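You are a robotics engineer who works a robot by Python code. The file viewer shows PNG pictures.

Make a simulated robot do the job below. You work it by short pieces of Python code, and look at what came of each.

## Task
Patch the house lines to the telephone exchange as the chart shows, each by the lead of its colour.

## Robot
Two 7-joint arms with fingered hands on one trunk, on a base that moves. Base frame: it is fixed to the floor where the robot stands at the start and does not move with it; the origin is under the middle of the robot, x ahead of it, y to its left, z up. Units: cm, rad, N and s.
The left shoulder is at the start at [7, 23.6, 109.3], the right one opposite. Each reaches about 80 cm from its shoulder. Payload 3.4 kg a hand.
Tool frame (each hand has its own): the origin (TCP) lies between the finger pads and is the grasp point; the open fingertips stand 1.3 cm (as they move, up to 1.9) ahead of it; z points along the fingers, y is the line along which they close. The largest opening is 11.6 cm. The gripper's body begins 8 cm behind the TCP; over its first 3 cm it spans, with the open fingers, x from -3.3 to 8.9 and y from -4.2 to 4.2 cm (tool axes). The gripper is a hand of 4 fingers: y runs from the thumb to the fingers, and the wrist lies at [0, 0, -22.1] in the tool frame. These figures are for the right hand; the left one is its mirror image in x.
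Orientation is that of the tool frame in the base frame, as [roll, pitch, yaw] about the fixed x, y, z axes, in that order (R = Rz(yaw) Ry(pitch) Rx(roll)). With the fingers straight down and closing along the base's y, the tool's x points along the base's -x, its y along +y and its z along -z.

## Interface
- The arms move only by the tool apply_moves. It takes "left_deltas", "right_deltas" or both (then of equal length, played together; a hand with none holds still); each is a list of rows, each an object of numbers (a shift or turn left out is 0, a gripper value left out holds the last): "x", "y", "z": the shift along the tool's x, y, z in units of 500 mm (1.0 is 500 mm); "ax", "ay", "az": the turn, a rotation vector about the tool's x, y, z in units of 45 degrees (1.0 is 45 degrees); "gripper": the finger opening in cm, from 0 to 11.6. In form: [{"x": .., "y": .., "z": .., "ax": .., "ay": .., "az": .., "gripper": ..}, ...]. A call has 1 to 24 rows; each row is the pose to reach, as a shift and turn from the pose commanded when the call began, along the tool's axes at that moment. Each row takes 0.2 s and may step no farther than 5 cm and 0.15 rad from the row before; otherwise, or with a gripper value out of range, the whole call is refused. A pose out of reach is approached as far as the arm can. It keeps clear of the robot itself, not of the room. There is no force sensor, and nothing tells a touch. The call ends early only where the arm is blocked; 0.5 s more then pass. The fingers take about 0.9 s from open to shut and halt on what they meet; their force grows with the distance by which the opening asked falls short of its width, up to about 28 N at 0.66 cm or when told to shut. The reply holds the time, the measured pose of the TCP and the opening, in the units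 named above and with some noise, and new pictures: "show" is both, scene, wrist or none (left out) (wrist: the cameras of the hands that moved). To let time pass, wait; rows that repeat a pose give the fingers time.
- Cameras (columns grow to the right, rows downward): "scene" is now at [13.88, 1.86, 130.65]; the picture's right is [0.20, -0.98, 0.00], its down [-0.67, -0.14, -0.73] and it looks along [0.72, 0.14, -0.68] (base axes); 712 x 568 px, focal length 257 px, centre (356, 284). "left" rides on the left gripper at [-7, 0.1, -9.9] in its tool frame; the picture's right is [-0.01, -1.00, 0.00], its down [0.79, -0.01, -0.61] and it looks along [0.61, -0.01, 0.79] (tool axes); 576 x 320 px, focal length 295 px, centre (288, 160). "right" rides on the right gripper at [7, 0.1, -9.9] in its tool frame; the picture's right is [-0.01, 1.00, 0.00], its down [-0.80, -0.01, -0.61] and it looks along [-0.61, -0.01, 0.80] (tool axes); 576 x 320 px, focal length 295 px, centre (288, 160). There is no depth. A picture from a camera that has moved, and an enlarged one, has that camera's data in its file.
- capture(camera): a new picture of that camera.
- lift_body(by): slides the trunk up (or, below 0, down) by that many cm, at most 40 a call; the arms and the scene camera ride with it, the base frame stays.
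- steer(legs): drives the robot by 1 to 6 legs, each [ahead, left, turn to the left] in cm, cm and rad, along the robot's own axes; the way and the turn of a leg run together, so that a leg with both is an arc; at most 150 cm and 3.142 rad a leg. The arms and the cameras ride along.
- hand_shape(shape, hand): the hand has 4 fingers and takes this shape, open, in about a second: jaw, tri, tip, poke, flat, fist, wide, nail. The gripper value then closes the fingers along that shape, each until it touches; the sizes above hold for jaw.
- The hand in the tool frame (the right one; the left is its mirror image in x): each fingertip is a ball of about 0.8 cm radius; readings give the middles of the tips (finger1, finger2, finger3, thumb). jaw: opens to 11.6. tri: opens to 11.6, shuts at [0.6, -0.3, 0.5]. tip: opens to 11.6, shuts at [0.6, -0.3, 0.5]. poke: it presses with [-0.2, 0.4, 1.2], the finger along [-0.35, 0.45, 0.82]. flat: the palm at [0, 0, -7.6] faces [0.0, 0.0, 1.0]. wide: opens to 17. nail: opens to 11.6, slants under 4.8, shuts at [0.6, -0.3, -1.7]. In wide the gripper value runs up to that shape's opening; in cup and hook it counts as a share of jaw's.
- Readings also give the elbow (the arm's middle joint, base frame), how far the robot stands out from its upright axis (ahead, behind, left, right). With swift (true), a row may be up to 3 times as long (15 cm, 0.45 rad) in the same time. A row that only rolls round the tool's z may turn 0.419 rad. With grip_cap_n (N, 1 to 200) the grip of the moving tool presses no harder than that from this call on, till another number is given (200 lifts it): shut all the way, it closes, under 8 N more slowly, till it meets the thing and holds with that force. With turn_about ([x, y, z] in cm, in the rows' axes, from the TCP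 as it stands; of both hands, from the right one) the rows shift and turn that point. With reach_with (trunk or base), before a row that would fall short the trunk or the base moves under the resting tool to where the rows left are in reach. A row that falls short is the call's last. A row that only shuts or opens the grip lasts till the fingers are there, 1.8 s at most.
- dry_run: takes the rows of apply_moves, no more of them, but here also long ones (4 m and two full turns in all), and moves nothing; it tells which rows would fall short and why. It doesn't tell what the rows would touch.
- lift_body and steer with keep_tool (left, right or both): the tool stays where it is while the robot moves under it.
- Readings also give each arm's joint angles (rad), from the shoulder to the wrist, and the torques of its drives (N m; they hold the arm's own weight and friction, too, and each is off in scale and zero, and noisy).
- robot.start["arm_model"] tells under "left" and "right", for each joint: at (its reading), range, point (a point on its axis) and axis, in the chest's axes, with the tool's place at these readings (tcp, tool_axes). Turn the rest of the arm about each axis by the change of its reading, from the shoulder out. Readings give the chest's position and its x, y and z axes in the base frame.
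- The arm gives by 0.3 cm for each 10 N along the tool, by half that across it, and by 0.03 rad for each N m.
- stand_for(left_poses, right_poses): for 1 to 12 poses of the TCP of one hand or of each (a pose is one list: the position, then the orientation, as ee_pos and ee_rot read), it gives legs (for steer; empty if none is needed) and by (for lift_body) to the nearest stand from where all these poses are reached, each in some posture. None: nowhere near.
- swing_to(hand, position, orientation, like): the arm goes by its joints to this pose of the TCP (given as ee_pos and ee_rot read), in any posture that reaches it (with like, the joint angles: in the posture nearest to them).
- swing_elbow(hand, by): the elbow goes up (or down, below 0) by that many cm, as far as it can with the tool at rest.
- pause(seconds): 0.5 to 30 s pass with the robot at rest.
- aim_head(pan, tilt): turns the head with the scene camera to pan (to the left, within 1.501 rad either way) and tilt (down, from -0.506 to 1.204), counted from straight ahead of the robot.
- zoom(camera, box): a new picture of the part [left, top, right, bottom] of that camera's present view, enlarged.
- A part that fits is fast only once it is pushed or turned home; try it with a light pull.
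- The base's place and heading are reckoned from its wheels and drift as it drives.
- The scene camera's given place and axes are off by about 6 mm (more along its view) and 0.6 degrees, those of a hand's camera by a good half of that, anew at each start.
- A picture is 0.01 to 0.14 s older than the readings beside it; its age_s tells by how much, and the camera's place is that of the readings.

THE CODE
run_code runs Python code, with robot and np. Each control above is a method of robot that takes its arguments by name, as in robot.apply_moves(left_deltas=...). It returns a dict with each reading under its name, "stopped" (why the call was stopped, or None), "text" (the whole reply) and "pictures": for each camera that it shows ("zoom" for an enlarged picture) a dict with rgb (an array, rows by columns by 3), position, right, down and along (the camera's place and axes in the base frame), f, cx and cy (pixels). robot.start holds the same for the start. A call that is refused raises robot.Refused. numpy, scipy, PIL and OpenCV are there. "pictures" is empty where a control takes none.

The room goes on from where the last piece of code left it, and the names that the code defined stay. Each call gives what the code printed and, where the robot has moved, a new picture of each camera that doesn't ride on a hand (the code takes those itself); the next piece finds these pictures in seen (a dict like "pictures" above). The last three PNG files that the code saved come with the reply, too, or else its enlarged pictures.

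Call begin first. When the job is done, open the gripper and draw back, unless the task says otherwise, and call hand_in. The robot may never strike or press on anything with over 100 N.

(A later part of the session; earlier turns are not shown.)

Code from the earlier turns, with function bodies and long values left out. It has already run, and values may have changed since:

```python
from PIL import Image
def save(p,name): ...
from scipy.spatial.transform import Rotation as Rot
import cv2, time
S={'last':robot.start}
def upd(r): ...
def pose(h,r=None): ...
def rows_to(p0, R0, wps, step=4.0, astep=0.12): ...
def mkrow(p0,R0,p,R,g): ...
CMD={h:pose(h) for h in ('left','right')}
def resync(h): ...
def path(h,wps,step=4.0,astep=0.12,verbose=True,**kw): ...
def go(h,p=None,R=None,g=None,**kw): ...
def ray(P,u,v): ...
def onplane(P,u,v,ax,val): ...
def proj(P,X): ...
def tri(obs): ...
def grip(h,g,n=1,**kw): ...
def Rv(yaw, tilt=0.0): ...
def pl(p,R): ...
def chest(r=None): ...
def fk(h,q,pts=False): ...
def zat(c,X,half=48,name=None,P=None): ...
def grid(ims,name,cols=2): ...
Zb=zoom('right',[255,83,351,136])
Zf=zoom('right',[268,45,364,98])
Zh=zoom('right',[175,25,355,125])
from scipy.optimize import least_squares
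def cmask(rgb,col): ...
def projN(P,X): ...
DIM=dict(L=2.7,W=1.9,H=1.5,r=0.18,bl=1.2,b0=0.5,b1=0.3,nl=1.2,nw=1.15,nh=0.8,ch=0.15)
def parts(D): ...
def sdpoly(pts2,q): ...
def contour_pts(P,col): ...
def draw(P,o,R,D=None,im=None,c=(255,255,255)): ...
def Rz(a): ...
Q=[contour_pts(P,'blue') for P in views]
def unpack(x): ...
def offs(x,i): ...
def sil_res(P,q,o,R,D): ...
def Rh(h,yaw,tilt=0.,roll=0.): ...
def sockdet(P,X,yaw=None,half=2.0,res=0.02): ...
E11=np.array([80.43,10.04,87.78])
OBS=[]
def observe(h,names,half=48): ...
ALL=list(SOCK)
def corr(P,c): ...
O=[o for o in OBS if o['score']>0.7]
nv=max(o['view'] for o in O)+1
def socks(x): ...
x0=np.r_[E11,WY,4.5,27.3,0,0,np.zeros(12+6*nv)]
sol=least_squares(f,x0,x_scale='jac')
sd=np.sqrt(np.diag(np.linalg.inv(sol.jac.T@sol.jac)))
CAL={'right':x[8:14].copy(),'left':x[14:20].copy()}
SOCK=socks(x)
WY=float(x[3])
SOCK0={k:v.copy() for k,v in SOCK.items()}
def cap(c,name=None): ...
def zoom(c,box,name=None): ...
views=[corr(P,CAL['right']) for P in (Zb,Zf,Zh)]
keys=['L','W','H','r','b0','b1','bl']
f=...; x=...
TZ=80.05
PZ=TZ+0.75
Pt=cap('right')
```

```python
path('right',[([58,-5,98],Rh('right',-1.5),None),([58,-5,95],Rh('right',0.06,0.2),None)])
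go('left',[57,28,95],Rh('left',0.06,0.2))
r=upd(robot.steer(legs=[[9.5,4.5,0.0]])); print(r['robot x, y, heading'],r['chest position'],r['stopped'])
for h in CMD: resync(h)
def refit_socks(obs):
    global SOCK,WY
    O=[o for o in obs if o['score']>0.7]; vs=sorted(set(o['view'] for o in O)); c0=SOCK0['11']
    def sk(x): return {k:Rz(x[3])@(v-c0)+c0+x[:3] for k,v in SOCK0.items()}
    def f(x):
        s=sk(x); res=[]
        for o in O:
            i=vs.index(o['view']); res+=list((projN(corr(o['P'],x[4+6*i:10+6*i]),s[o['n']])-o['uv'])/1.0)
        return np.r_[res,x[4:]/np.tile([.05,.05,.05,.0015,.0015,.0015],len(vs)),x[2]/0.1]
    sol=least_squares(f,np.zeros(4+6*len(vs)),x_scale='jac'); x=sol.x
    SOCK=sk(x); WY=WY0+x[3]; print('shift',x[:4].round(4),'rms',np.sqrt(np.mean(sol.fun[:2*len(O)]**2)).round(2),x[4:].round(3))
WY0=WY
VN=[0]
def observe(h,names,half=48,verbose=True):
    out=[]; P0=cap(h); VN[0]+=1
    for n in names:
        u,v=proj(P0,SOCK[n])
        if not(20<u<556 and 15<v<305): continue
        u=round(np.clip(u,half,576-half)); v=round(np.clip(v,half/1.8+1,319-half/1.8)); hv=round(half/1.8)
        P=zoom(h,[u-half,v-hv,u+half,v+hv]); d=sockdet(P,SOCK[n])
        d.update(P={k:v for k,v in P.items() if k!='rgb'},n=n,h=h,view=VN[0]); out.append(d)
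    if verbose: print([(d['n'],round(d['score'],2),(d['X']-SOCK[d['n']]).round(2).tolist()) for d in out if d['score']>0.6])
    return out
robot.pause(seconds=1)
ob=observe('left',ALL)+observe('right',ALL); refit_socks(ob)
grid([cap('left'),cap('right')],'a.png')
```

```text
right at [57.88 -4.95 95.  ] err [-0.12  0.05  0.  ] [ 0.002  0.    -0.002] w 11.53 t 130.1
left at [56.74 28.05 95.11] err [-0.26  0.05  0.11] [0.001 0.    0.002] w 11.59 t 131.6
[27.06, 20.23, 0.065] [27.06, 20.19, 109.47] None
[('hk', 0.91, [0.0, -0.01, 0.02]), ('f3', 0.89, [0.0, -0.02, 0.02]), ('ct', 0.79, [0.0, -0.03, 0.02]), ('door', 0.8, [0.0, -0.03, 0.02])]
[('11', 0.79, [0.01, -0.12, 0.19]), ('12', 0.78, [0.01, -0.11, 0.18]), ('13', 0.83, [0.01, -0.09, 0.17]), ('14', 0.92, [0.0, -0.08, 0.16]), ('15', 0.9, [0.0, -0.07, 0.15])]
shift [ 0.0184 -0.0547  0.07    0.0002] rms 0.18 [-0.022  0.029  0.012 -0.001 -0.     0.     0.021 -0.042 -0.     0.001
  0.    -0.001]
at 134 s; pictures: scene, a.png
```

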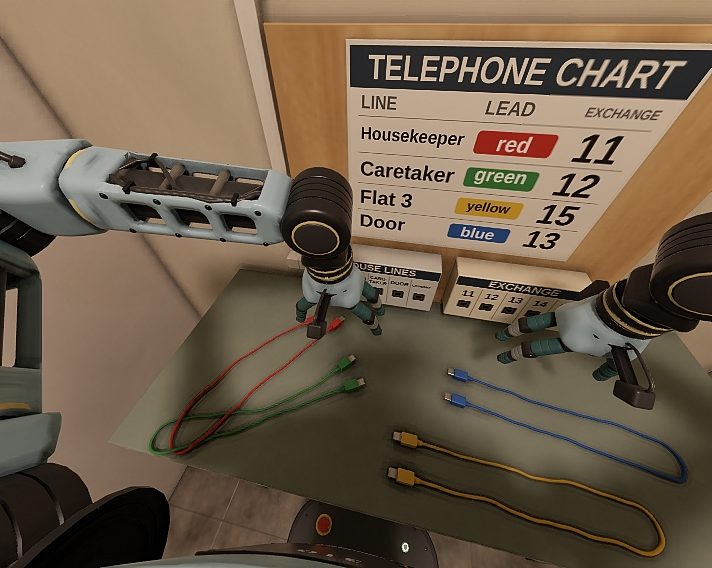

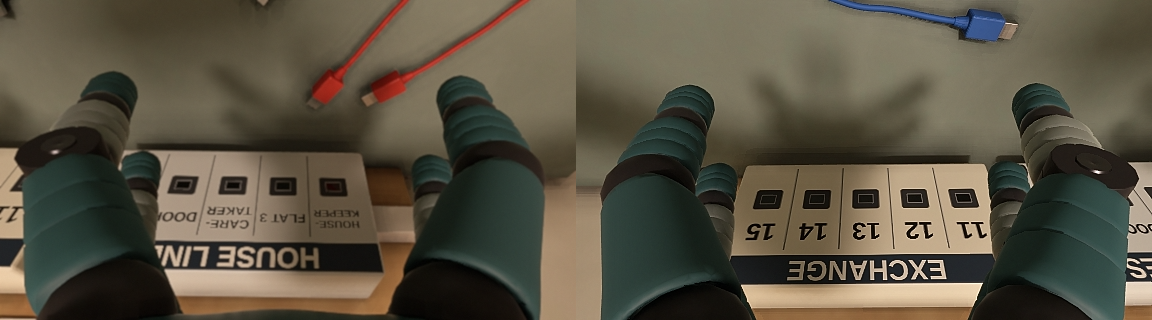

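```python
def fitplug(views,col,o0,R0,mode='table',ths=(0.6,0.4,0.25,0.12,0.06),prior=None,verbose=True):
    Q=[contour_pts(P,col) for P in views]
    o0=np.array(o0,float)
    def un(x):
        if mode=='table': return o0+[x[0],x[1],0],Rz(x[2])@R0
        if mode=='tablez': return o0+[x[0],x[1],x[3]],Rz(x[2])@R0
        return o0+x[:3],R0@Rot.from_rotvec(x[3:6]).as_matrix()
    x=np.zeros({'table':3,'tablez':4,'free':6}[mode])
    for th in ths:
        o,R=un(x); sel=[q[np.abs(sil_res(P,q,o,R,DIM))<th] for P,q in zip(views,Q)]
        def f(x):
            o,R=un(x); return np.concatenate([sil_res(P,q,o,R,DIM) for P,q in zip(views,sel)]+[x*(0.01 if prior is None else prior)])
        sol=least_squares(f,x,loss='soft_l1',f_scale=th/4); x=sol.x
    o,R=un(x)
    if verbose: print('plug',o.round(2),'rpy',Rot.from_matrix(R).as_euler('xyz').round(3),'n',[len(s) for s in sel],'rms',np.sqrt(np.mean(sol.fun**2)).round(3))
    return o,R
def meas(h):
    r=upd(robot.pause(seconds=0.5)); return pose(h)
def fine(h,p,R,g=None,n=2,tol=0.06,**kw):
    p=np.array(p,float); off=OFF.get(h,(np.zeros(3),np.zeros(3)))
    go(h,p+off[0],Rot.from_rotvec(off[1]).as_matrix()@R,g,verbose=False,**kw)
    for i in range(n+1):
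        pm,Rm=meas(h); e=p-pm; ea=Rot.from_matrix(R@Rm.T).as_rotvec()
        if i==n or (np.abs(e).max()<tol and np.abs(ea).max()<0.005) or np.abs(e).max()>0.9: break
        go(h,CMD[h][0]+e,Rot.from_rotvec(ea).as_matrix()@CMD[h][1],verbose=False)
    OFF[h]=(CMD[h][0]-pm,Rot.from_matrix(CMD[h][1]@Rm.T).as_rotvec())
    print(h,'fine',pm.round(2),'err',(-e).round(2),(-ea).round(3),'w',S['last'][h+'_gripper_width'])
OFF={}
def FRONT(h): return np.array([-1.9 if h=='right' else 1.9,0,0.45])
def grasp_pose(h,o,yaw,back=1.85,hz=0.95,tilt=0.02):
    R=Rh(h,yaw,tilt); c=np.array([o[0],o[1],TZ+hz])-back*Rz(yaw)[:,0]
    return c-R@FRONT(h),R
o=np.array([67.8,10.4,PZ]); yaw=1.484
go('left',[62,34,96],Rh('left',0.06,0.2))
p,R=grasp_pose('right',o,yaw)
fine('right',p+[0,0,6],R,g=3.8)
P=cap('right'); V1=zat('right',o-1.3*Rz(yaw)[:,0],half=70,P=P)
o,Ro=fitplug([V1],'blue',o,Rz(yaw)); 
grid([P,draw(V1,o,Ro)],'a.png'); print(S['last']['right_joint angles'],S['last']['right_fingertips'])
```

```text
left at [62.07 34.07 96.02] err [0.07 0.07 0.02] [-0.003 -0.    -0.003] w 11.59 t 135.4
right fine [67.61  6.65 87.63] err [ 0.14 -0.01  0.22] [ 0.005 -0.001 -0.001] w 3.67
plug [67.97 10.38 80.8 ] rpy [0.    0.    1.485] n [300] rms 0.01
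[1.929, 0.895, -1.95, 2.136, 1.71, -1.347, -1.805] [[1.9, 2.71, 0.51], [-1.84, 2.58, 0.51], [-1.9, -2.67, 0.5], [1.94, -2.76, 0.54]]
at 141 s; pictures: scene, a.png
```

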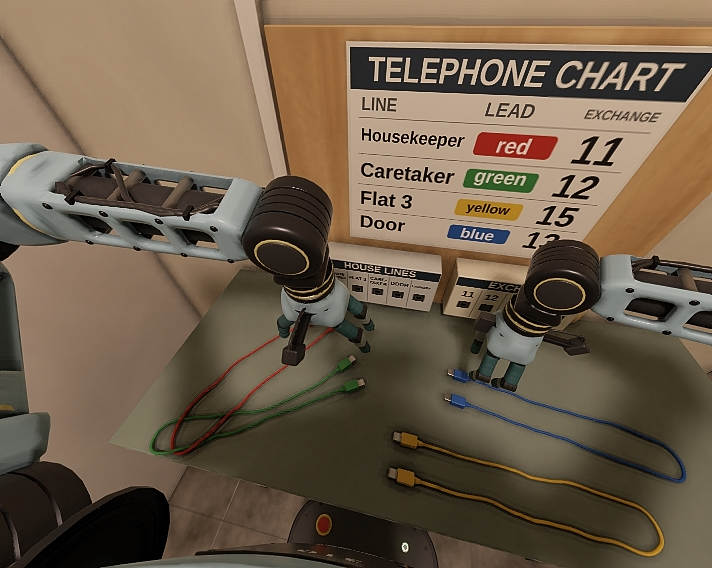

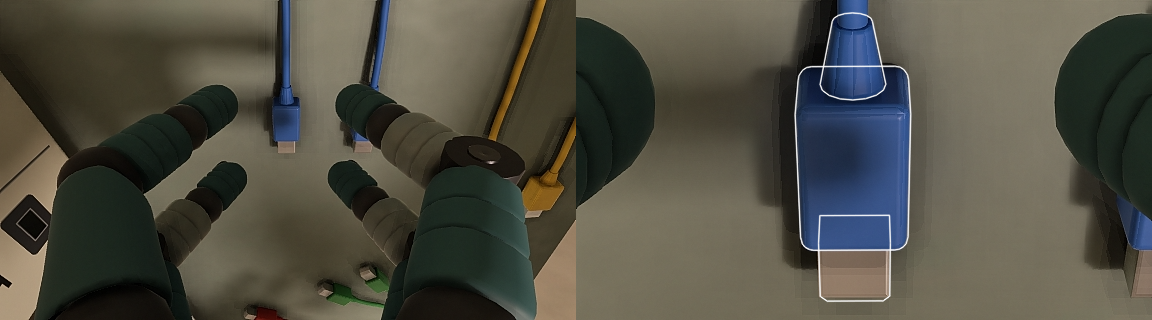

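```python
p,R=grasp_pose('right',o,1.485)
go('right',p+[0,0,2.5],R)
for i in range(3): print((meas('right')[0]-CMD['right'][0]).round(2))
for d in [[0.1,0,0],[0.1,0,0],[0.1,0,0],[-0.1,0,0],[-0.1,0,0],[-0.1,0,0],[0,0,-0.1],[0,0,-0.1],[0,0,-0.1],[0,0,0.1],[0,0,0.1],[0,0,0.1]]:
    go('right',CMD['right'][0]+d,verbose=False); a=pose('right')[0]; b=meas('right')[0]
    print(d,(a-p).round(2),(b-p).round(2),(b-CMD['right'][0]).round(2),S['last']['chest position'])
P=cap('right'); V2=zat('right',o-1.3*Rz(yaw)[:,0],half=70,P=P)
o2,Ro2=fitplug([V1,V2],'blue',o,Ro,'tablez'); fitplug([V2],'blue',o,Ro,'tablez'); 
grid([P,draw(V2,o2,Ro2)],'a.png')
```

```text
right at [67.65  6.71 84.02] err [0.   0.07 0.11] [-0.001 -0.002 -0.001] w 3.67 t 141.8
[-0.01  0.07  0.09]
[-0.01  0.06  0.1 ]
[-0.01  0.06  0.1 ]
[0.1, 0, 0] [0.19 0.12 2.5 ] [0.2  0.12 2.49] [ 0.1   0.12 -0.01] [27.23, 20.17, 109.5]
[0.1, 0, 0] [0.23 0.29 2.68] [0.24 0.29 2.69] [0.04 0.29 0.19] [27.23, 20.17, 109.5]
[0.1, 0, 0] [0.28 0.13 2.57] [0.29 0.13 2.56] [-0.01  0.13  0.06] [27.23, 20.17, 109.5]
[-0.1, 0, 0] [0.3  0.13 2.57] [0.3  0.13 2.57] [0.1  0.13 0.07] [27.23, 20.17, 109.5]
[-0.1, 0, 0] [0.36 0.2  2.57] [0.33 0.2  2.55] [0.23 0.2  0.05] [27.23, 20.17, 109.5]
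[-0.1, 0, 0] [0.12 0.11 2.62] [0.1  0.1  2.63] [0.1  0.1  0.13] [27.23, 20.17, 109.5]
[0, 0, -0.1] [0.1  0.13 2.45] [0.1  0.14 2.44] [0.1  0.14 0.04] [27.23, 20.17, 109.5]
[0, 0, -0.1] [0.09 0.24 2.42] [0.08 0.2  2.37] [0.08 0.2  0.07] [27.23, 20.17, 109.5]
[0, 0, -0.1] [0.18 0.15 2.32] [0.16 0.17 2.31] [0.16 0.17 0.11] [27.23, 20.17, 109.5]
[0, 0, 0.1] [0.16 0.17 2.32] [0.13 0.19 2.36] [0.13 0.19 0.06] [27.23, 20.17, 109.5]
[0, 0, 0.1] [0.19 0.17 2.53] [0.2  0.17 2.55] [0.2  0.17 0.15] [27.23, 20.17, 109.5]
[0, 0, 0.1] [0.17 0.22 2.58] [0.1  0.13 2.52] [0.1  0.13 0.02] [27.23, 20.17, 109.5]
plug [67.94 10.42 80.97] rpy [0.    0.    1.481] n [230, 330] rms 0.034
plug [67.93 10.52 80.86] rpy [0.    0.    1.482] n [345] rms 0.015
at 155 s; pictures: scene, a.png
```

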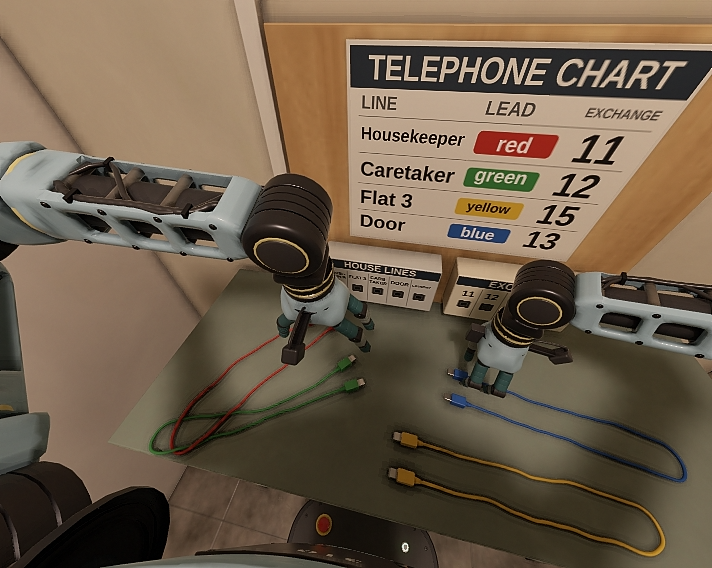

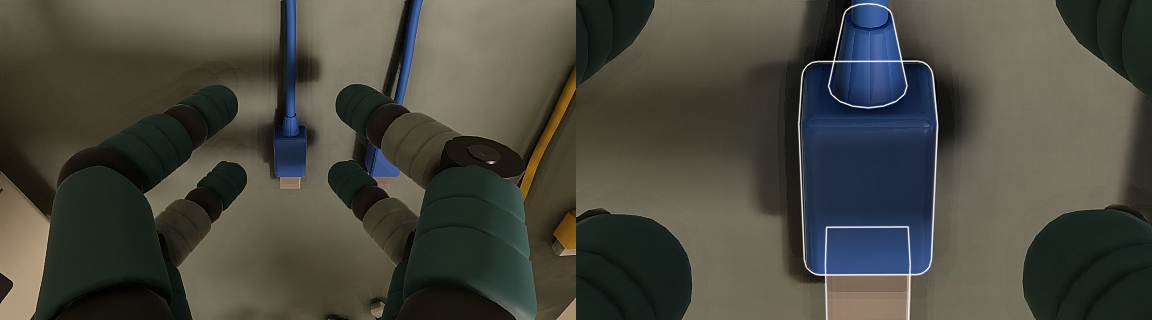

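```python
TZ=80.1; PZ=TZ+0.75
o=np.array([67.94,10.5,PZ])
p,R=grasp_pose('right',o,1.483)
go('right',p+[-0.08,-0.1,0.5],R,step=1.0)
go('right',p+[-0.08,-0.1,-0.05],R,step=0.5)
print((pose('right')[0]-p).round(2),S['last']['right_fingertips'],S['last']['right_joint torques'])
P1=cap('right')
r=grip('right',0.0,1,grip_cap_n=8); print(r['right_gripper_width'],r['right_fingertips'])
P2=cap('right')
r=grip('right',0.0,4,grip_cap_n=200); print(r['right_gripper_width'],r['right_fingertips'])
P3=cap('right'); Z3=zoom('right',[188,70,388,250])
grid([P1,P2,P3,Z3],'a.png')
```

```text
right at [67.63  6.81 82.03] err [0.1  0.15 0.07] [-0.001 -0.001  0.001] w 3.67 t 156.1
right at [67.73  6.91 81.46] err [0.2  0.25 0.05] [-0.001 -0.001  0.001] w 3.67 t 156.9
[ 0.12  0.15 -0.  ] [[1.9, 2.71, 0.51], [-1.98, 2.61, 0.49], [-1.9, -2.67, 0.5], [1.94, -2.76, 0.54]] [9.26, -1.33, 5.9, -1.29, 0.04, 0.13, 0.04]
0.01 [[1.9, 0.91, 0.56], [-1.88, 1.29, 0.55], [-1.88, -1.59, 0.3], [1.83, -0.71, 0.57]]
0.01 [[1.87, 0.79, 0.53], [-1.91, 1.15, 0.39], [-1.88, -1.52, 0.32], [1.79, -0.62, 0.55]]
at 160 s; pictures: scene, a.png
```

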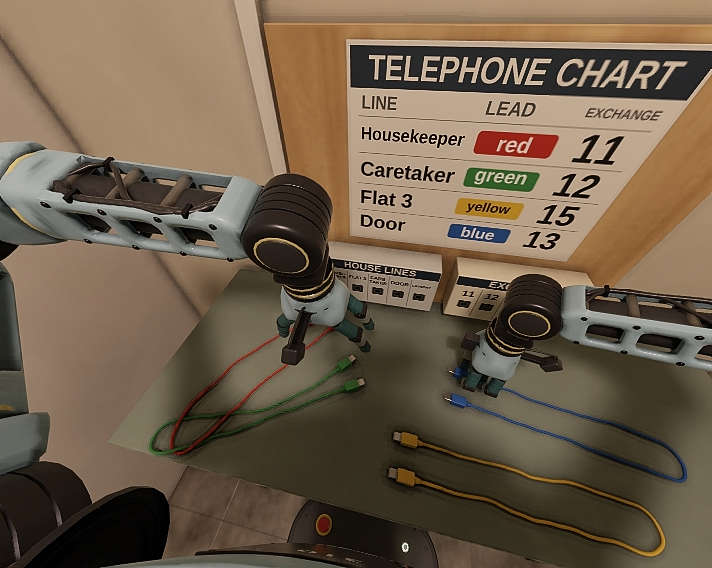

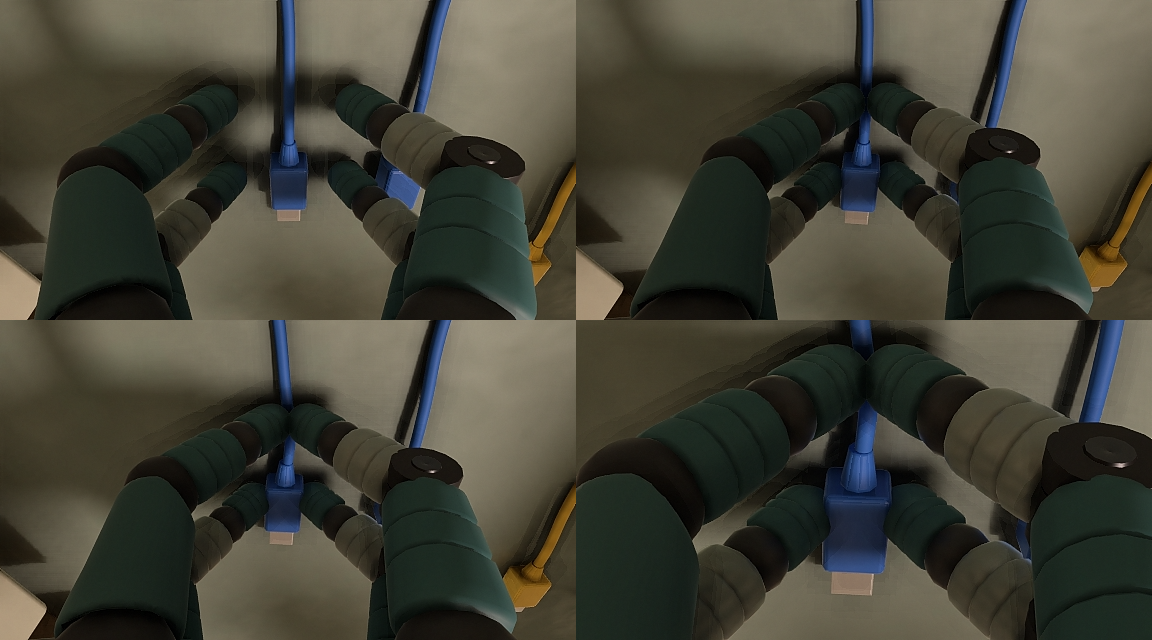

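```python
go('right',CMD['right'][0]+[0,0,6],step=0.8)
Z1=zoom('right',[188,70,388,250])
N=Rz(WY)[:,0]; EY=Rz(WY)[:,1]
R=Rh('right',WY,0.02)
tgt=SOCK['13']-N*(1.85+5.0)+[0,0,0.1]-R@FRONT('right')
go('right',tgt,R,step=1.5,astep=0.1)
print(S['last']['right_fingertips'],S['last']['right_joint angles'])
Z2=zoom('right',[188,70,388,250])
go('left',[68,22,88.5],Rh('left',-1.25,0.45))
print(S['last']['left_joint angles'])
Pl=cap('left')
grid([Z1,Z2,Pl,cap('right')],'a.png')
```

```text
right at [67.56  6.79 87.48] err [0.03 0.13 0.07] [-0.001 -0.001  0.001] w 0.01 t 162.1
right at [72.85  0.55 88.07] err [ 0.11  0.18 -0.05] [-0.002  0.001  0.006] w 0.01 t 165.7
[[1.87, 0.79, 0.53], [-1.91, 1.15, 0.39], [-1.88, -1.52, 0.32], [1.79, -0.62, 0.55]] [1.995, 0.969, -2.04, 1.963, 1.73, -1.368, -0.646]
left at [68.04 22.04 88.41] err [ 0.04  0.04 -0.09] [-0.004  0.002  0.   ] w 11.59 t 168.6
[1.759, 0.635, -1.791, 2.053, 1.614, -0.953, -1.477]
at 169 s; pictures: scene, a.png
```

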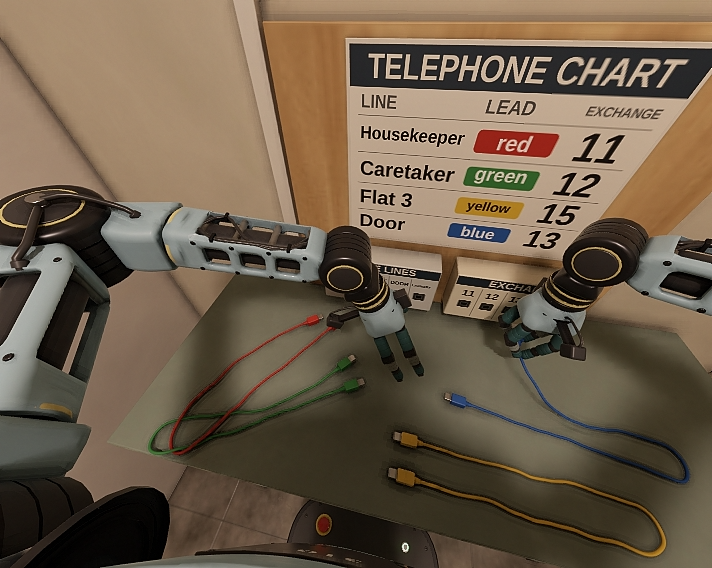

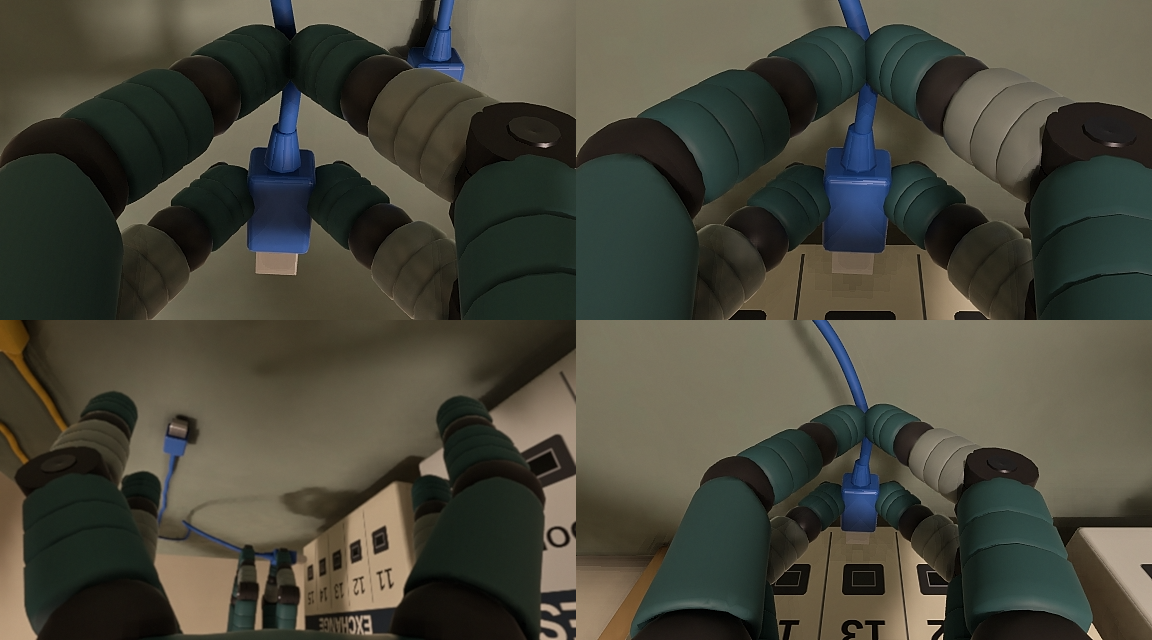

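```python
go('left',[69.5,16,87.5],Rh('left',-1.15,0.5)); meas('left')
pr,Rr=meas('right')
o0=pr+Rr@FRONT('right')+N*1.7-[0,0,0.15]
A=zat('right',o0-N*0.6+[0,0,0.5],half=90); B=zat('left',o0,half=48)
o1,R1=fitplug([A,B],'blue',o0,Rz(WY),'free',ths=(0.4,0.25,0.12,0.06))
grid([A,B,draw(A,o1,R1),draw(B,o1,R1)],'a.png')
print(Rr.T@(o1-pr))
```

```text
left at [69.33 16.12 87.55] err [-0.17  0.12  0.05] [-0.005 -0.002 -0.002] w 11.59 t 169.9
plug [76.45  0.31 87.87] rpy [-0.001 -0.112 -0.004] n [168, 107] rms 0.031
[-3.63884463 -0.4299127   0.32399546]
at 171 s; pictures: scene, a.png
```

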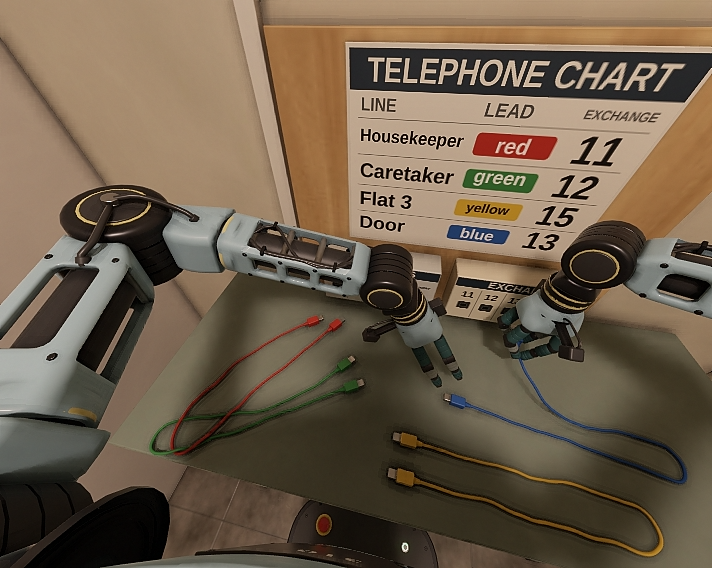

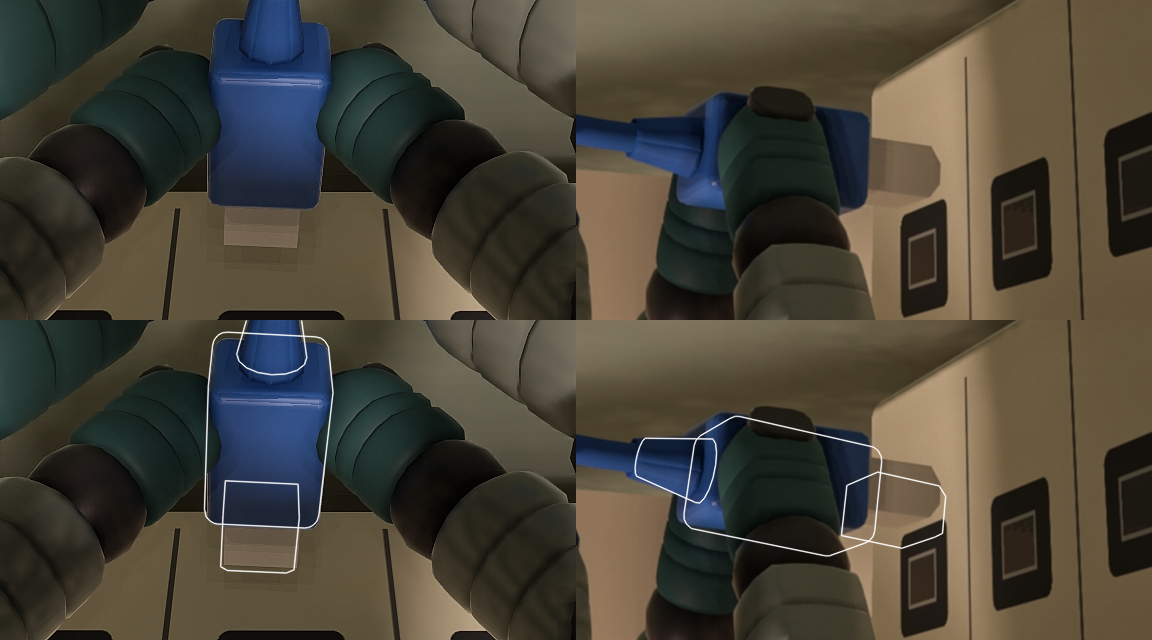

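```python
def fmask(rgb):
    im=cv2.GaussianBlur(rgb,(0,0),1.5).astype(float); r,g,b=im[...,0],im[...,1],im[...,2]
    m=(g>r*1.08+1)&(b>0.68*g)&(b<1.15*g)
    return cv2.morphologyEx(m.astype(np.uint8),cv2.MORPH_OPEN,np.ones((7,7),np.uint8))
def contour_pts(P,col):
    m=cmask(P['rgb'],col).astype(np.uint8)
    cs,_=cv2.findContours(m,cv2.RETR_LIST,cv2.CHAIN_APPROX_NONE)
    cs=[c[:,0] for c in cs if len(c)>40]
    if not cs: return np.zeros((0,2))
    q=np.vstack(cs)
    H,W=m.shape; q=q[(q[:,0]>1)&(q[:,0]<W-2)&(q[:,1]>1)&(q[:,1]<H-2)]
    fm=cv2.dilate(fmask(P['rgb']),np.ones((15,15),np.uint8))
    q=q[fm[q[:,1],q[:,0]]==0]
    return q[::2]+0.5
def drawq(P,col,o,R):
    im=draw(P,o,R)
    for u,v in contour_pts(P,col): im[int(v),int(u)]=(255,0,255)
    return im
def anchor(h,names=None,verbose=True):
    # small camera correction so the sockets it sees fall on their known places
    ob=[o for o in observe(h,names or ALL,verbose=False) if o['score']>0.7]
    if not ob: print('no sockets',h); return np.zeros(6)
    def f(c): return np.r_[np.concatenate([(projN(corr(o['P'],c),SOCK[o['n']])-o['uv'])/1.0 for o in ob]),c/np.array([.08,.08,.08,.002,.002,.002])]
    sol=least_squares(f,np.zeros(6),x_scale='jac')
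    if verbose: print(h,'anchor',[o['n'] for o in ob],sol.x.round(3),np.sqrt(np.mean(sol.fun[:-6]**2)).round(2))
    return sol.x
cr=anchor('right'); cl=anchor('left')
A=corr(zat('right',o0-N*1.0,half=100),cr); B=corr(zat('left',o0-N*1.0,half=48),cl)
o1,R1=fitplug([A],'blue',o0,Rz(WY),'free',ths=(0.4,0.25,0.12,0.06))
o1,R1=fitplug([A,B],'blue',o1,R1,'free',ths=(0.25,0.12,0.06,0.04))
grid([drawq(A,'blue',o1,R1),drawq(B,'blue',o1,R1)],'a.png')
print(Rr.T@(o1-pr))
```

```text
right anchor ['13'] [-0.03  -0.04   0.013  0.    -0.     0.   ] 0.06
left anchor ['11', '12', '13', '14', '15'] [ 0.107  0.077 -0.008 -0.     0.002  0.   ] 0.13
plug [76.84  0.32 87.51] rpy [-0.001 -0.173  0.004] n [171] rms 0.026
plug [76.52  0.24 87.84] rpy [-0.025 -0.239 -0.035] n [111, 55] rms 0.017
[-3.69820629 -0.50197271  0.34854728]
at 171 s; pictures: a.png
```

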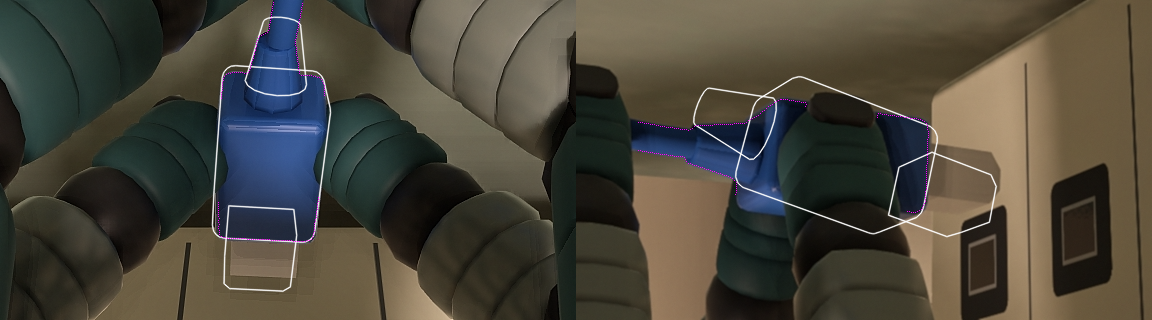

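```python
_PC={}
def fitplug(views,col,o0,R0,mode='free',verbose=True,starts=None,rp=0.05):
    Q=[contour_pts(P,col) for P in views]; o0=np.array(o0,float)
    Bd,Bo,No=parts(DIM); a=np.linspace(0,2*np.pi,8,endpoint=False)
    Cb=np.vstack([np.stack([x+0*a,r*np.cos(a),r*np.sin(a)],1) for x,r in((-3.55,0.2),(-6.5,0.3))])
    def un(x):
        if mode=='table': return o0+[x[0],x[1],0],Rz(x[2])@R0
        if mode=='tablez': return o0+[x[0],x[1],x[3]],Rz(x[2])@R0
        return o0+x[:3],R0@Rot.from_rotvec(x[3:6]).as_matrix()
    def dist(P,q,o,R):
        k=((o0-P['position'])@P['along'])/P['f']
        db=sdpoly(projN(P,Bd@R.T+o),q); dt=sdpoly(projN(P,Bo@R.T+o),q); dc=sdpoly(projN(P,Cb@R.T+o),q)
        d=np.minimum(db,dt); return (d+0.5)*k,(dc<d)
    n={'table':3,'tablez':4,'free':6}[mode]
    if starts is None:
        starts=[np.zeros(n)]
        if mode=='free': starts+=[np.array([0,0,-0.25,0,0.1,0]),np.array([0,0,0.25,0,-0.1,0]),np.array([0,0,-0.25,0,0,0]),np.array([0.25,0,0,0,0,0])]
        else: starts+=[np.eye(n)[2]*0.2,np.eye(n)[2]*-0.2]
    best=None
    for x in starts:
        for th in (0.6,0.35,0.2,0.1,0.06):
            o,R=un(x); sel=[]
            for P,q in zip(views,Q):
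                d,c=dist(P,q,o,R); sel.append(q[(np.abs(d)<th)&~c])
            if sum(len(s) for s in sel)<10: break
            w=np.r_[[0.01]*3,[rp*th*8]*3][:n] if mode=='free' else 0.01
            def f(x):
                o,R=un(x); return np.concatenate([dist(P,q,o,R)[0] for P,q in zip(views,sel)]+[x*w])
            x=least_squares(f,x,loss='cauchy',f_scale=th/3,max_nfev=25).x
        o,R=un(x); sc=[np.exp(-(dist(P,q,o,R)[0]/0.025)**2).sum() for P,q in zip(views,Q)]
        if best is None or sum(sc)>best[0]: best=(sum(sc),o,R,sc)
    _,o,R,sc=best
    if verbose: print('plug',o.round(2),'rpy',Rot.from_matrix(R).as_euler('xyz').round(3),'inl',np.round(sc),[len(q) for q in Q])
    return o,R
t=time.time()
fitplug([A],'blue',o0,Rz(WY)); fitplug([B],'blue',o0,Rz(WY))
o1,R1=fitplug([A,B],'blue',o0,Rz(WY))
grid([drawq(A,'blue',o1,R1),drawq(B,'blue',o1,R1)],'a.png')
print(Rr.T@(o1-pr),time.time()-t)
```

```text
plug [76.74  0.33 87.51] rpy [ 0.014 -0.073  0.009] inl [138.] [200]
plug [76.68 -0.08 87.63] rpy [ 0.007 -0.052  0.044] inl [143.] [221]
plug [76.49  0.27 87.72] rpy [ 0.006 -0.043 -0.008] inl [ 91. 122.] [200, 221]
[-3.67091988 -0.47224546  0.4669833 ] 4.8861260414123535
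at 171 s; pictures: a.png
```

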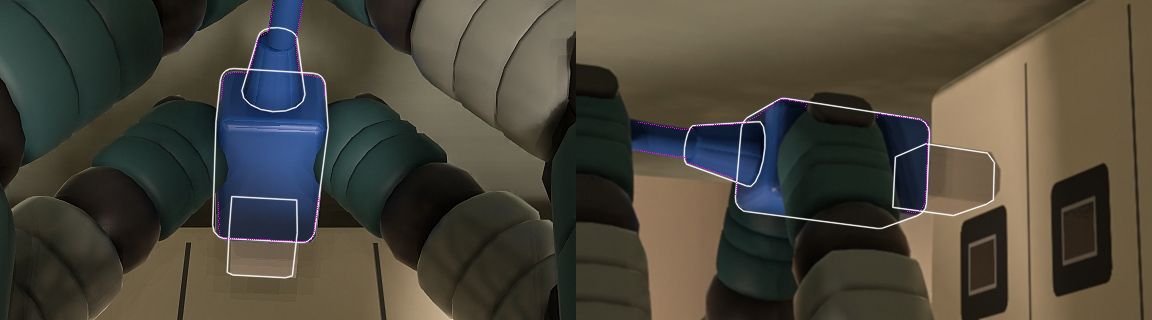

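```python
DIM['nl']=1.3
def other(h): return 'left' if h=='right' else 'right'
def rel(o,R,s):
    W=Rz(WY); tip=o+R[:,0]*DIM['nl']
    return W.T@(tip-SOCK[s]), Rot.from_matrix(W.T@R).as_euler('xyz')
GR={}
def move_plug(h,o,R,s,gap,dy=0,dz=0,rot=True,step=1.0):
    # plug now at (o,R): take its nose tip to gap cm before socket s, square to the panel
    W=Rz(WY); Rn=W if rot else R
    on=SOCK[s]+W@np.array([-gap,dy,dz])-Rn[:,0]*DIM['nl']
    dR=Rn@R.T; pc,Rc=CMD[h]; pm,Rm=pose(h)
    pn=on+dR@(pm-o)
    go(h,pc+(pn-pm),dR@Rc,step=step,astep=0.05,verbose=False)
def look(h,col,s,name='a.png',anch=True):
    pm,Rm=meas(h); og,Rg=GR[h]; o0=pm+Rm@og; R0=Rm@Rg
    ho=other(h)
    c1=anchor(h,verbose=False) if anch else np.zeros(6); c2=anchor(ho,verbose=False) if anch else np.zeros(6)
    A=corr(zat(h,o0-R0[:,0]*0.7,half=100),c1); Pb=cap(ho)
    hb=max(48,int(4.6*295/np.linalg.norm(o0-Pb['position'])))
    B=corr(zat(ho,o0-R0[:,0]*0.7,half=hb,P=Pb),c2)
    o,R=fitplug([A,B],col,o0,R0)
    ims=[A['rgb'],B['rgb']]
    for P in (A,B):
        im=drawq(P,col,o,R)
        W=Rz(WY); q=projN(P,SOCK[s]+np.array([[0,a*0.64,b*0.46] for a,b in((1,1),(1,-1),(-1,-1),(-1,1))])@W.T)-0.5
        cv2.polylines(im,[np.round(q*16).astype(np.int32)],True,(0,255,255),1,cv2.LINE_AA,4); ims.append(im)
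    grid(ims,name)
    GR[h]=(Rm.T@(o-pm),Rm.T@R)
    t,a=rel(o,R,s); print('tip rel',t.round(2),'ang',a.round(3),'in hand',GR[h][0].round(2),'anch',c1[:3].round(2),c2[:3].round(2))
    return o,R
GR['right']=(Rr.T@(o1-pr),Rr.T@R1)
move_plug('right',o1,R1,'13',0.7)
o,R=look('right','blue','13')
```

```text
no sockets right
plug [79.38  0.94 87.6 ] rpy [0.063 0.024 0.08 ] inl [98. 83.] [164, 217]
tip rel [-0.8   0.19 -0.05] ang [0.063 0.024 0.019] in hand [-3.5  -0.43  0.52] anch [0. 0. 0.] [ 0.02  0.   -0.01]
at 173 s; pictures: scene, a.png
```

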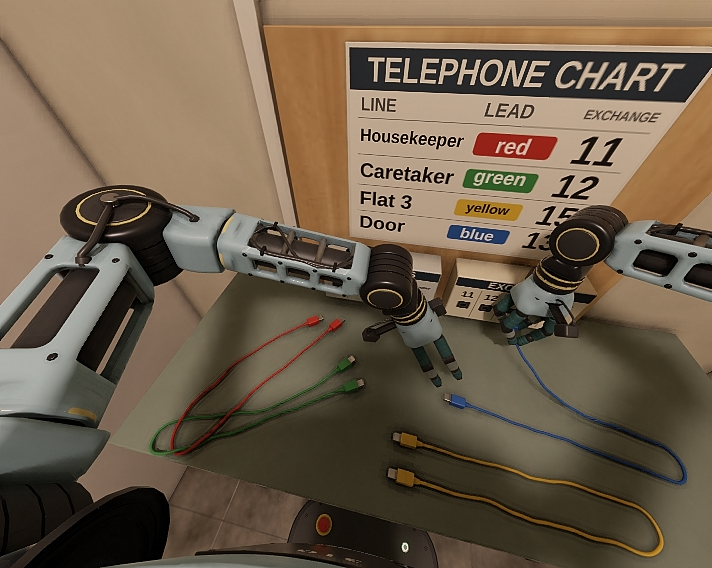

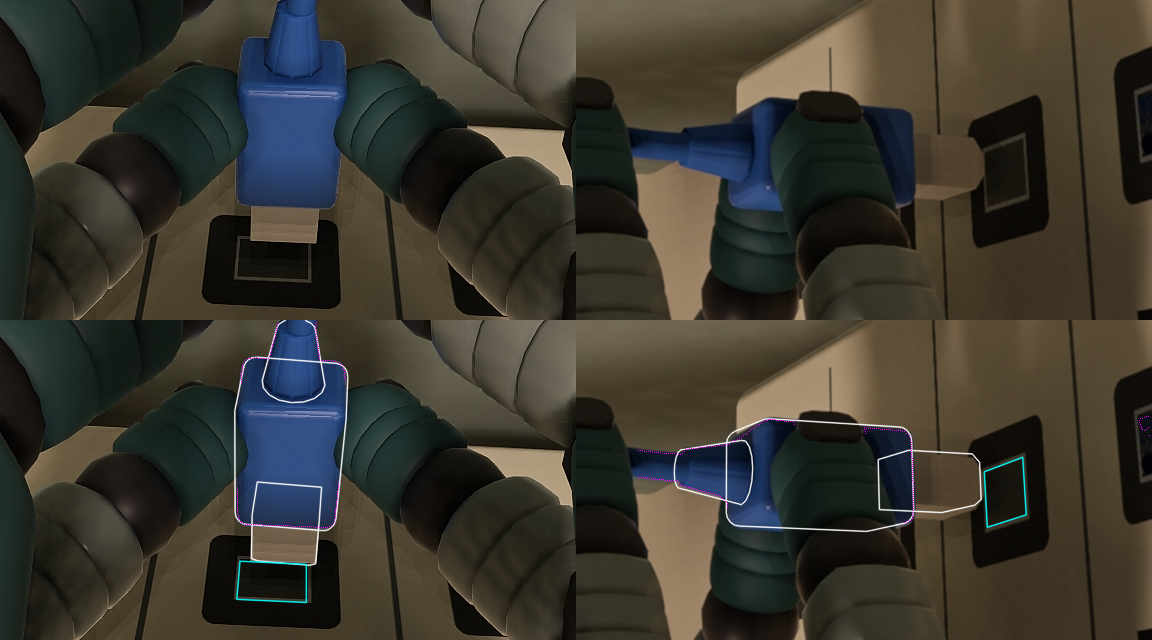

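```python
def nudge(h,dx=0,dy=0,dz=0,step=0.3,**kw):
    p0=pose(h)[0]
    r=go(h,CMD[h][0]+Rz(WY)@np.array([dx,dy,dz]),step=step,verbose=False,**kw)
    print('moved',(Rz(WY).T@(pose(h)[0]-p0)).round(2),'lag',(Rz(WY).T@(pose(h)[0]-CMD[h][0])).round(2),'tips',np.array(r[h+'_fingertips']).round(2).tolist(),'tq',r[h+'_joint torques'])
nudge('right',0.5,-0.17,0.03)
o,R=look('right','blue','13')
```

```text
moved [ 0.53 -0.36  0.21] lag [0.15 0.07 0.2 ] tips [[1.87, 0.79, 0.53], [-1.91, 1.15, 0.39], [-1.88, -1.52, 0.32], [1.79, -0.62, 0.55]] tq [11.11, -1.47, 6.5, -1.97, 0.2, 0.04, 0.0]
no sockets right
plug [79.86  0.86 87.68] rpy [0.065 0.015 0.075] inl [91. 93.] [165, 256]
tip rel [-0.33  0.07  0.04] ang [0.065 0.015 0.015] in hand [-3.47 -0.17  0.65] anch [0. 0. 0.] [ 0.02  0.01 -0.01]
at 175 s; pictures: scene, a.png
```

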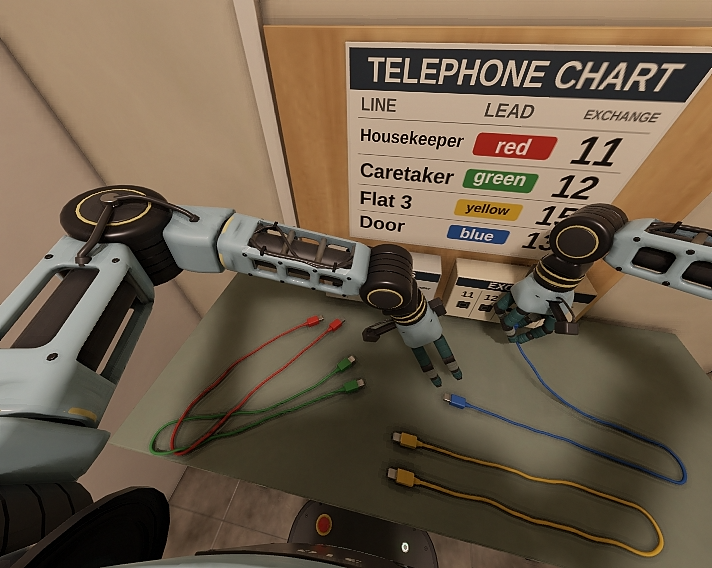

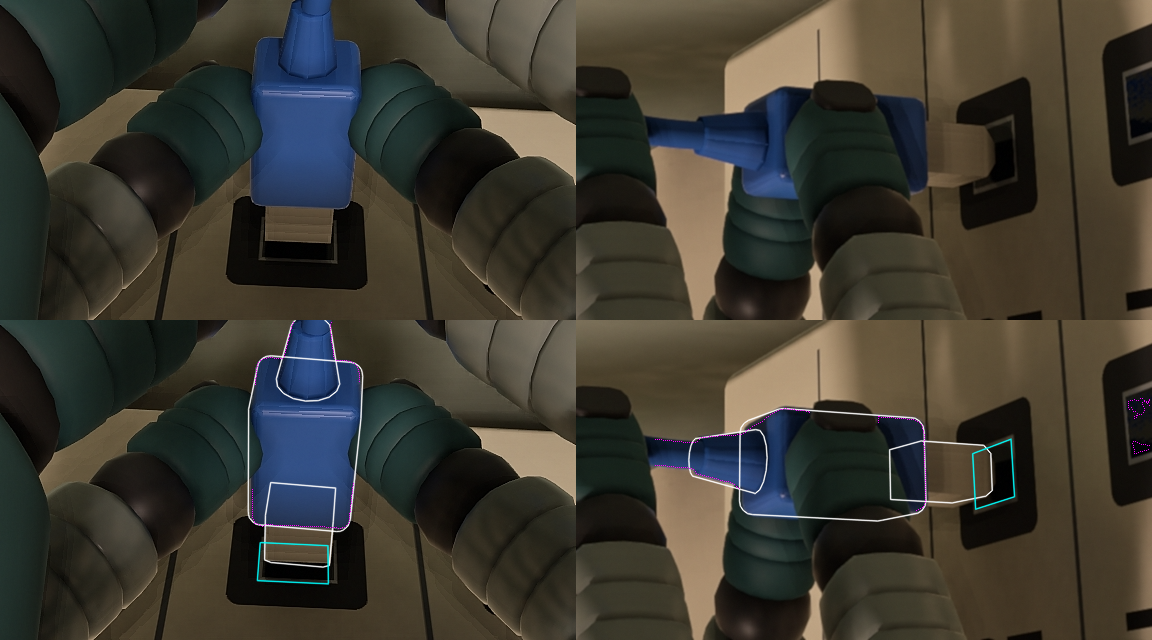

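```python
def peek(h,s,name='a.png',extra=[]):
    ho=other(h); X=SOCK[s]-Rz(WY)[:,0]*1.6
    A=zat(h,X,half=100); Pb=cap(ho); hb=max(48,int(4.6*295/np.linalg.norm(X-Pb['position'])))
    B=zat(ho,X,half=hb,P=Pb)
    if name: grid(extra+[A,B],name)
    return [A,B]
nudge('right',0.9,0,0,step=0.15)
e=peek('right','13')
```

```text
moved [ 0.62  0.18 -0.04] lag [-0.13  0.25  0.16] tips [[1.87, 0.79, 0.53], [-1.91, 1.15, 0.39], [-1.88, -1.52, 0.32], [1.79, -0.62, 0.55]] tq [11.86, -2.0, 7.53, -3.38, -0.44, 0.72, -0.05]
at 176 s; pictures: scene, a.png
```

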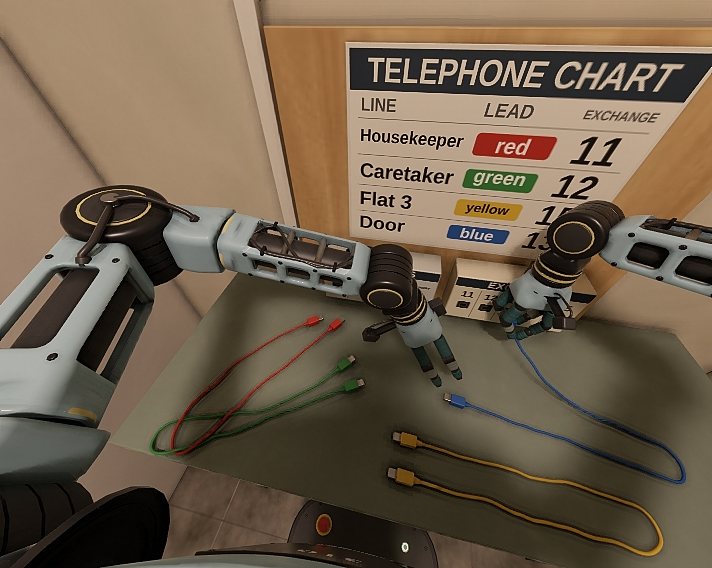

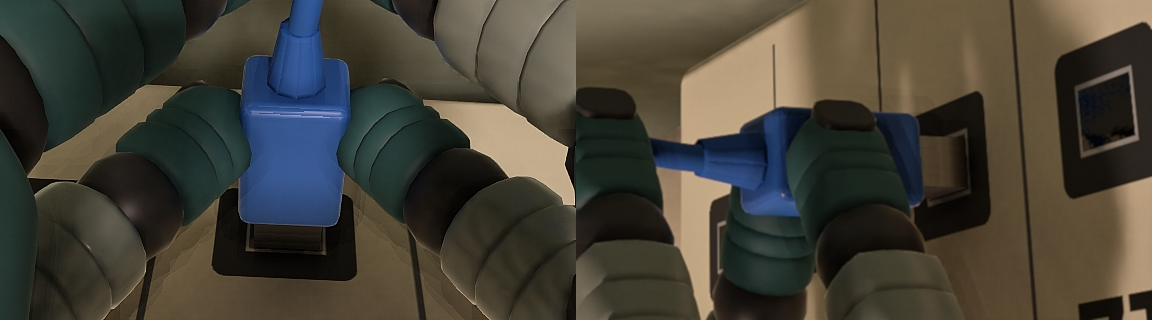

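```python
def state(h):
    pm,Rm=pose(h); W=Rz(WY)
    return 'lag',(W.T@(pm-CMD[h][0])).round(2),'ang',(W.T@Rot.from_matrix(Rm@CMD[h][1].T).as_rotvec()).round(3),'F',force(h)
def force(h):
    # rough outside force at the TCP from the drive torques, against the last free reading
    r=S['last']; q=np.array(r[h+'_joint angles']); tq=np.array(r[h+'_joint torques'])-TQ0[h]
    p,_=fk(h,q); J=np.array([(fk(h,q+1e-4*np.eye(7)[i])[0]-p)/1e-4 for i in range(7)])/100
    w=1/np.array([.6,.6,.5,.4,.1,.1,.1])
    return np.linalg.lstsq(J*w[:,None],tq*w,rcond=None)[0].round(1)
TQ0={'right':np.array([11.11,-1.47,6.5,-1.97,0.2,0.04,0.0])}
print(state('right'))
ims=[]
for i in range(2):
    nudge('right',0.5,0,0,step=0.12); print(state('right')); ims+=peek('right','13',None)
grid(ims,'a.png')
```

```text
('lag', array([-0.13,  0.25,  0.16]), 'ang', array([ 0.001, -0.   ,  0.003]), 'F', array([4.3, 0.2, 0.4]))
moved [ 0.48 -0.08 -0.01] lag [-0.15  0.17  0.15] tips [[1.87, 0.79, 0.53], [-1.91, 1.15, 0.39], [-1.88, -1.52, 0.32], [1.79, -0.62, 0.55]] tq [12.56, -1.92, 7.9, -4.45, -1.11, 1.41, -0.05]
('lag', array([-0.15,  0.17,  0.15]), 'ang', array([0.001, 0.002, 0.001]), 'F', array([ 8.7,  0.2, -0.4]))
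moved [ 0.44  0.09 -0.12] lag [-0.21  0.27  0.03] tips [[1.87, 0.79, 0.53], [-1.91, 1.15, 0.39], [-1.88, -1.52, 0.32], [1.79, -0.62, 0.55]] tq [12.78, -2.15, 7.97, -4.73, -1.32, 1.84, -0.09]
('lag', array([-0.21,  0.27,  0.03]), 'ang', array([0.001, 0.002, 0.001]), 'F', array([10.7,  0.8, -1.2]))
at 179 s; pictures: scene, a.png
```

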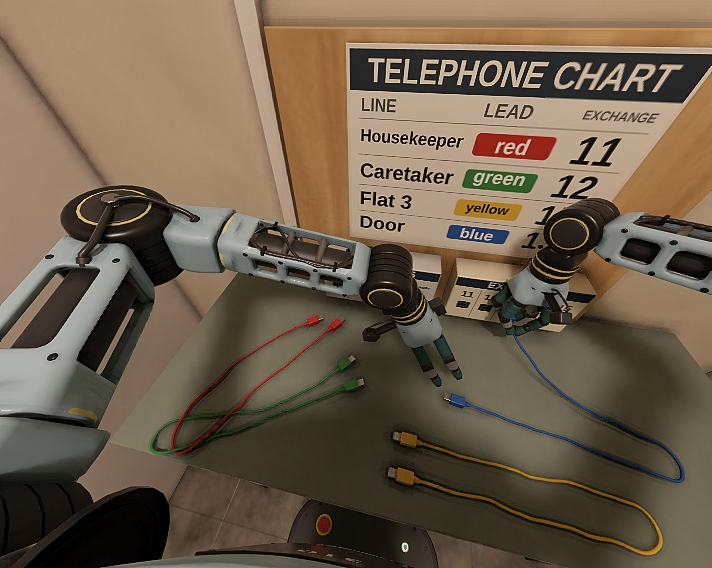

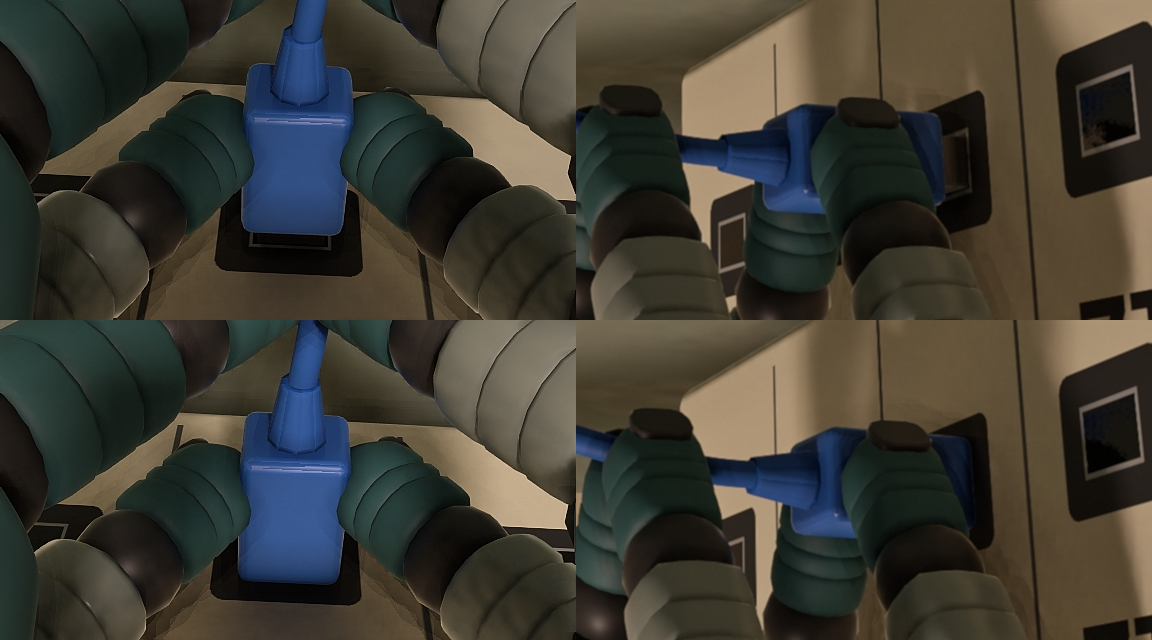

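```python
o,R=look('right','blue','13','b.png')
nudge('right',0.25,0,0,step=0.1); print(state('right'))
o,R=look('right','blue','13')
```

```text
plug [81.52  0.88 87.63] rpy [0.004 0.005 0.064] inl [141. 103.] [186, 203]
tip rel [ 1.33 -0.02  0.01] ang [0.004 0.005 0.004] in hand [-3.57 -0.45  0.5 ] anch [-0.11 -0.05 -0.07] [-0.04  0.01  0.01]
moved [ 0.03 -0.01  0.03] lag [-0.43  0.26  0.05] tips [[1.87, 0.79, 0.53], [-1.91, 1.15, 0.39], [-1.88, -1.52, 0.32], [1.79, -0.62, 0.55]] tq [14.42, -0.97, 8.93, -6.2, -2.07, 2.44, -0.06]
('lag', array([-0.43,  0.26,  0.05]), 'ang', array([-0.   ,  0.004,  0.001]), 'F', array([15.1,  0.1,  0.4]))
plug [81.53  0.88 87.62] rpy [0.007 0.013 0.067] inl [141.  94.] [173, 195]
tip rel [ 1.35 -0.02 -0.01] ang [0.007 0.013 0.006] in hand [-3.56 -0.43  0.53] anch [-0.12 -0.02 -0.08] [-0.06  0.09  0.04]
at 181 s; pictures: scene, b.png, a.png
```

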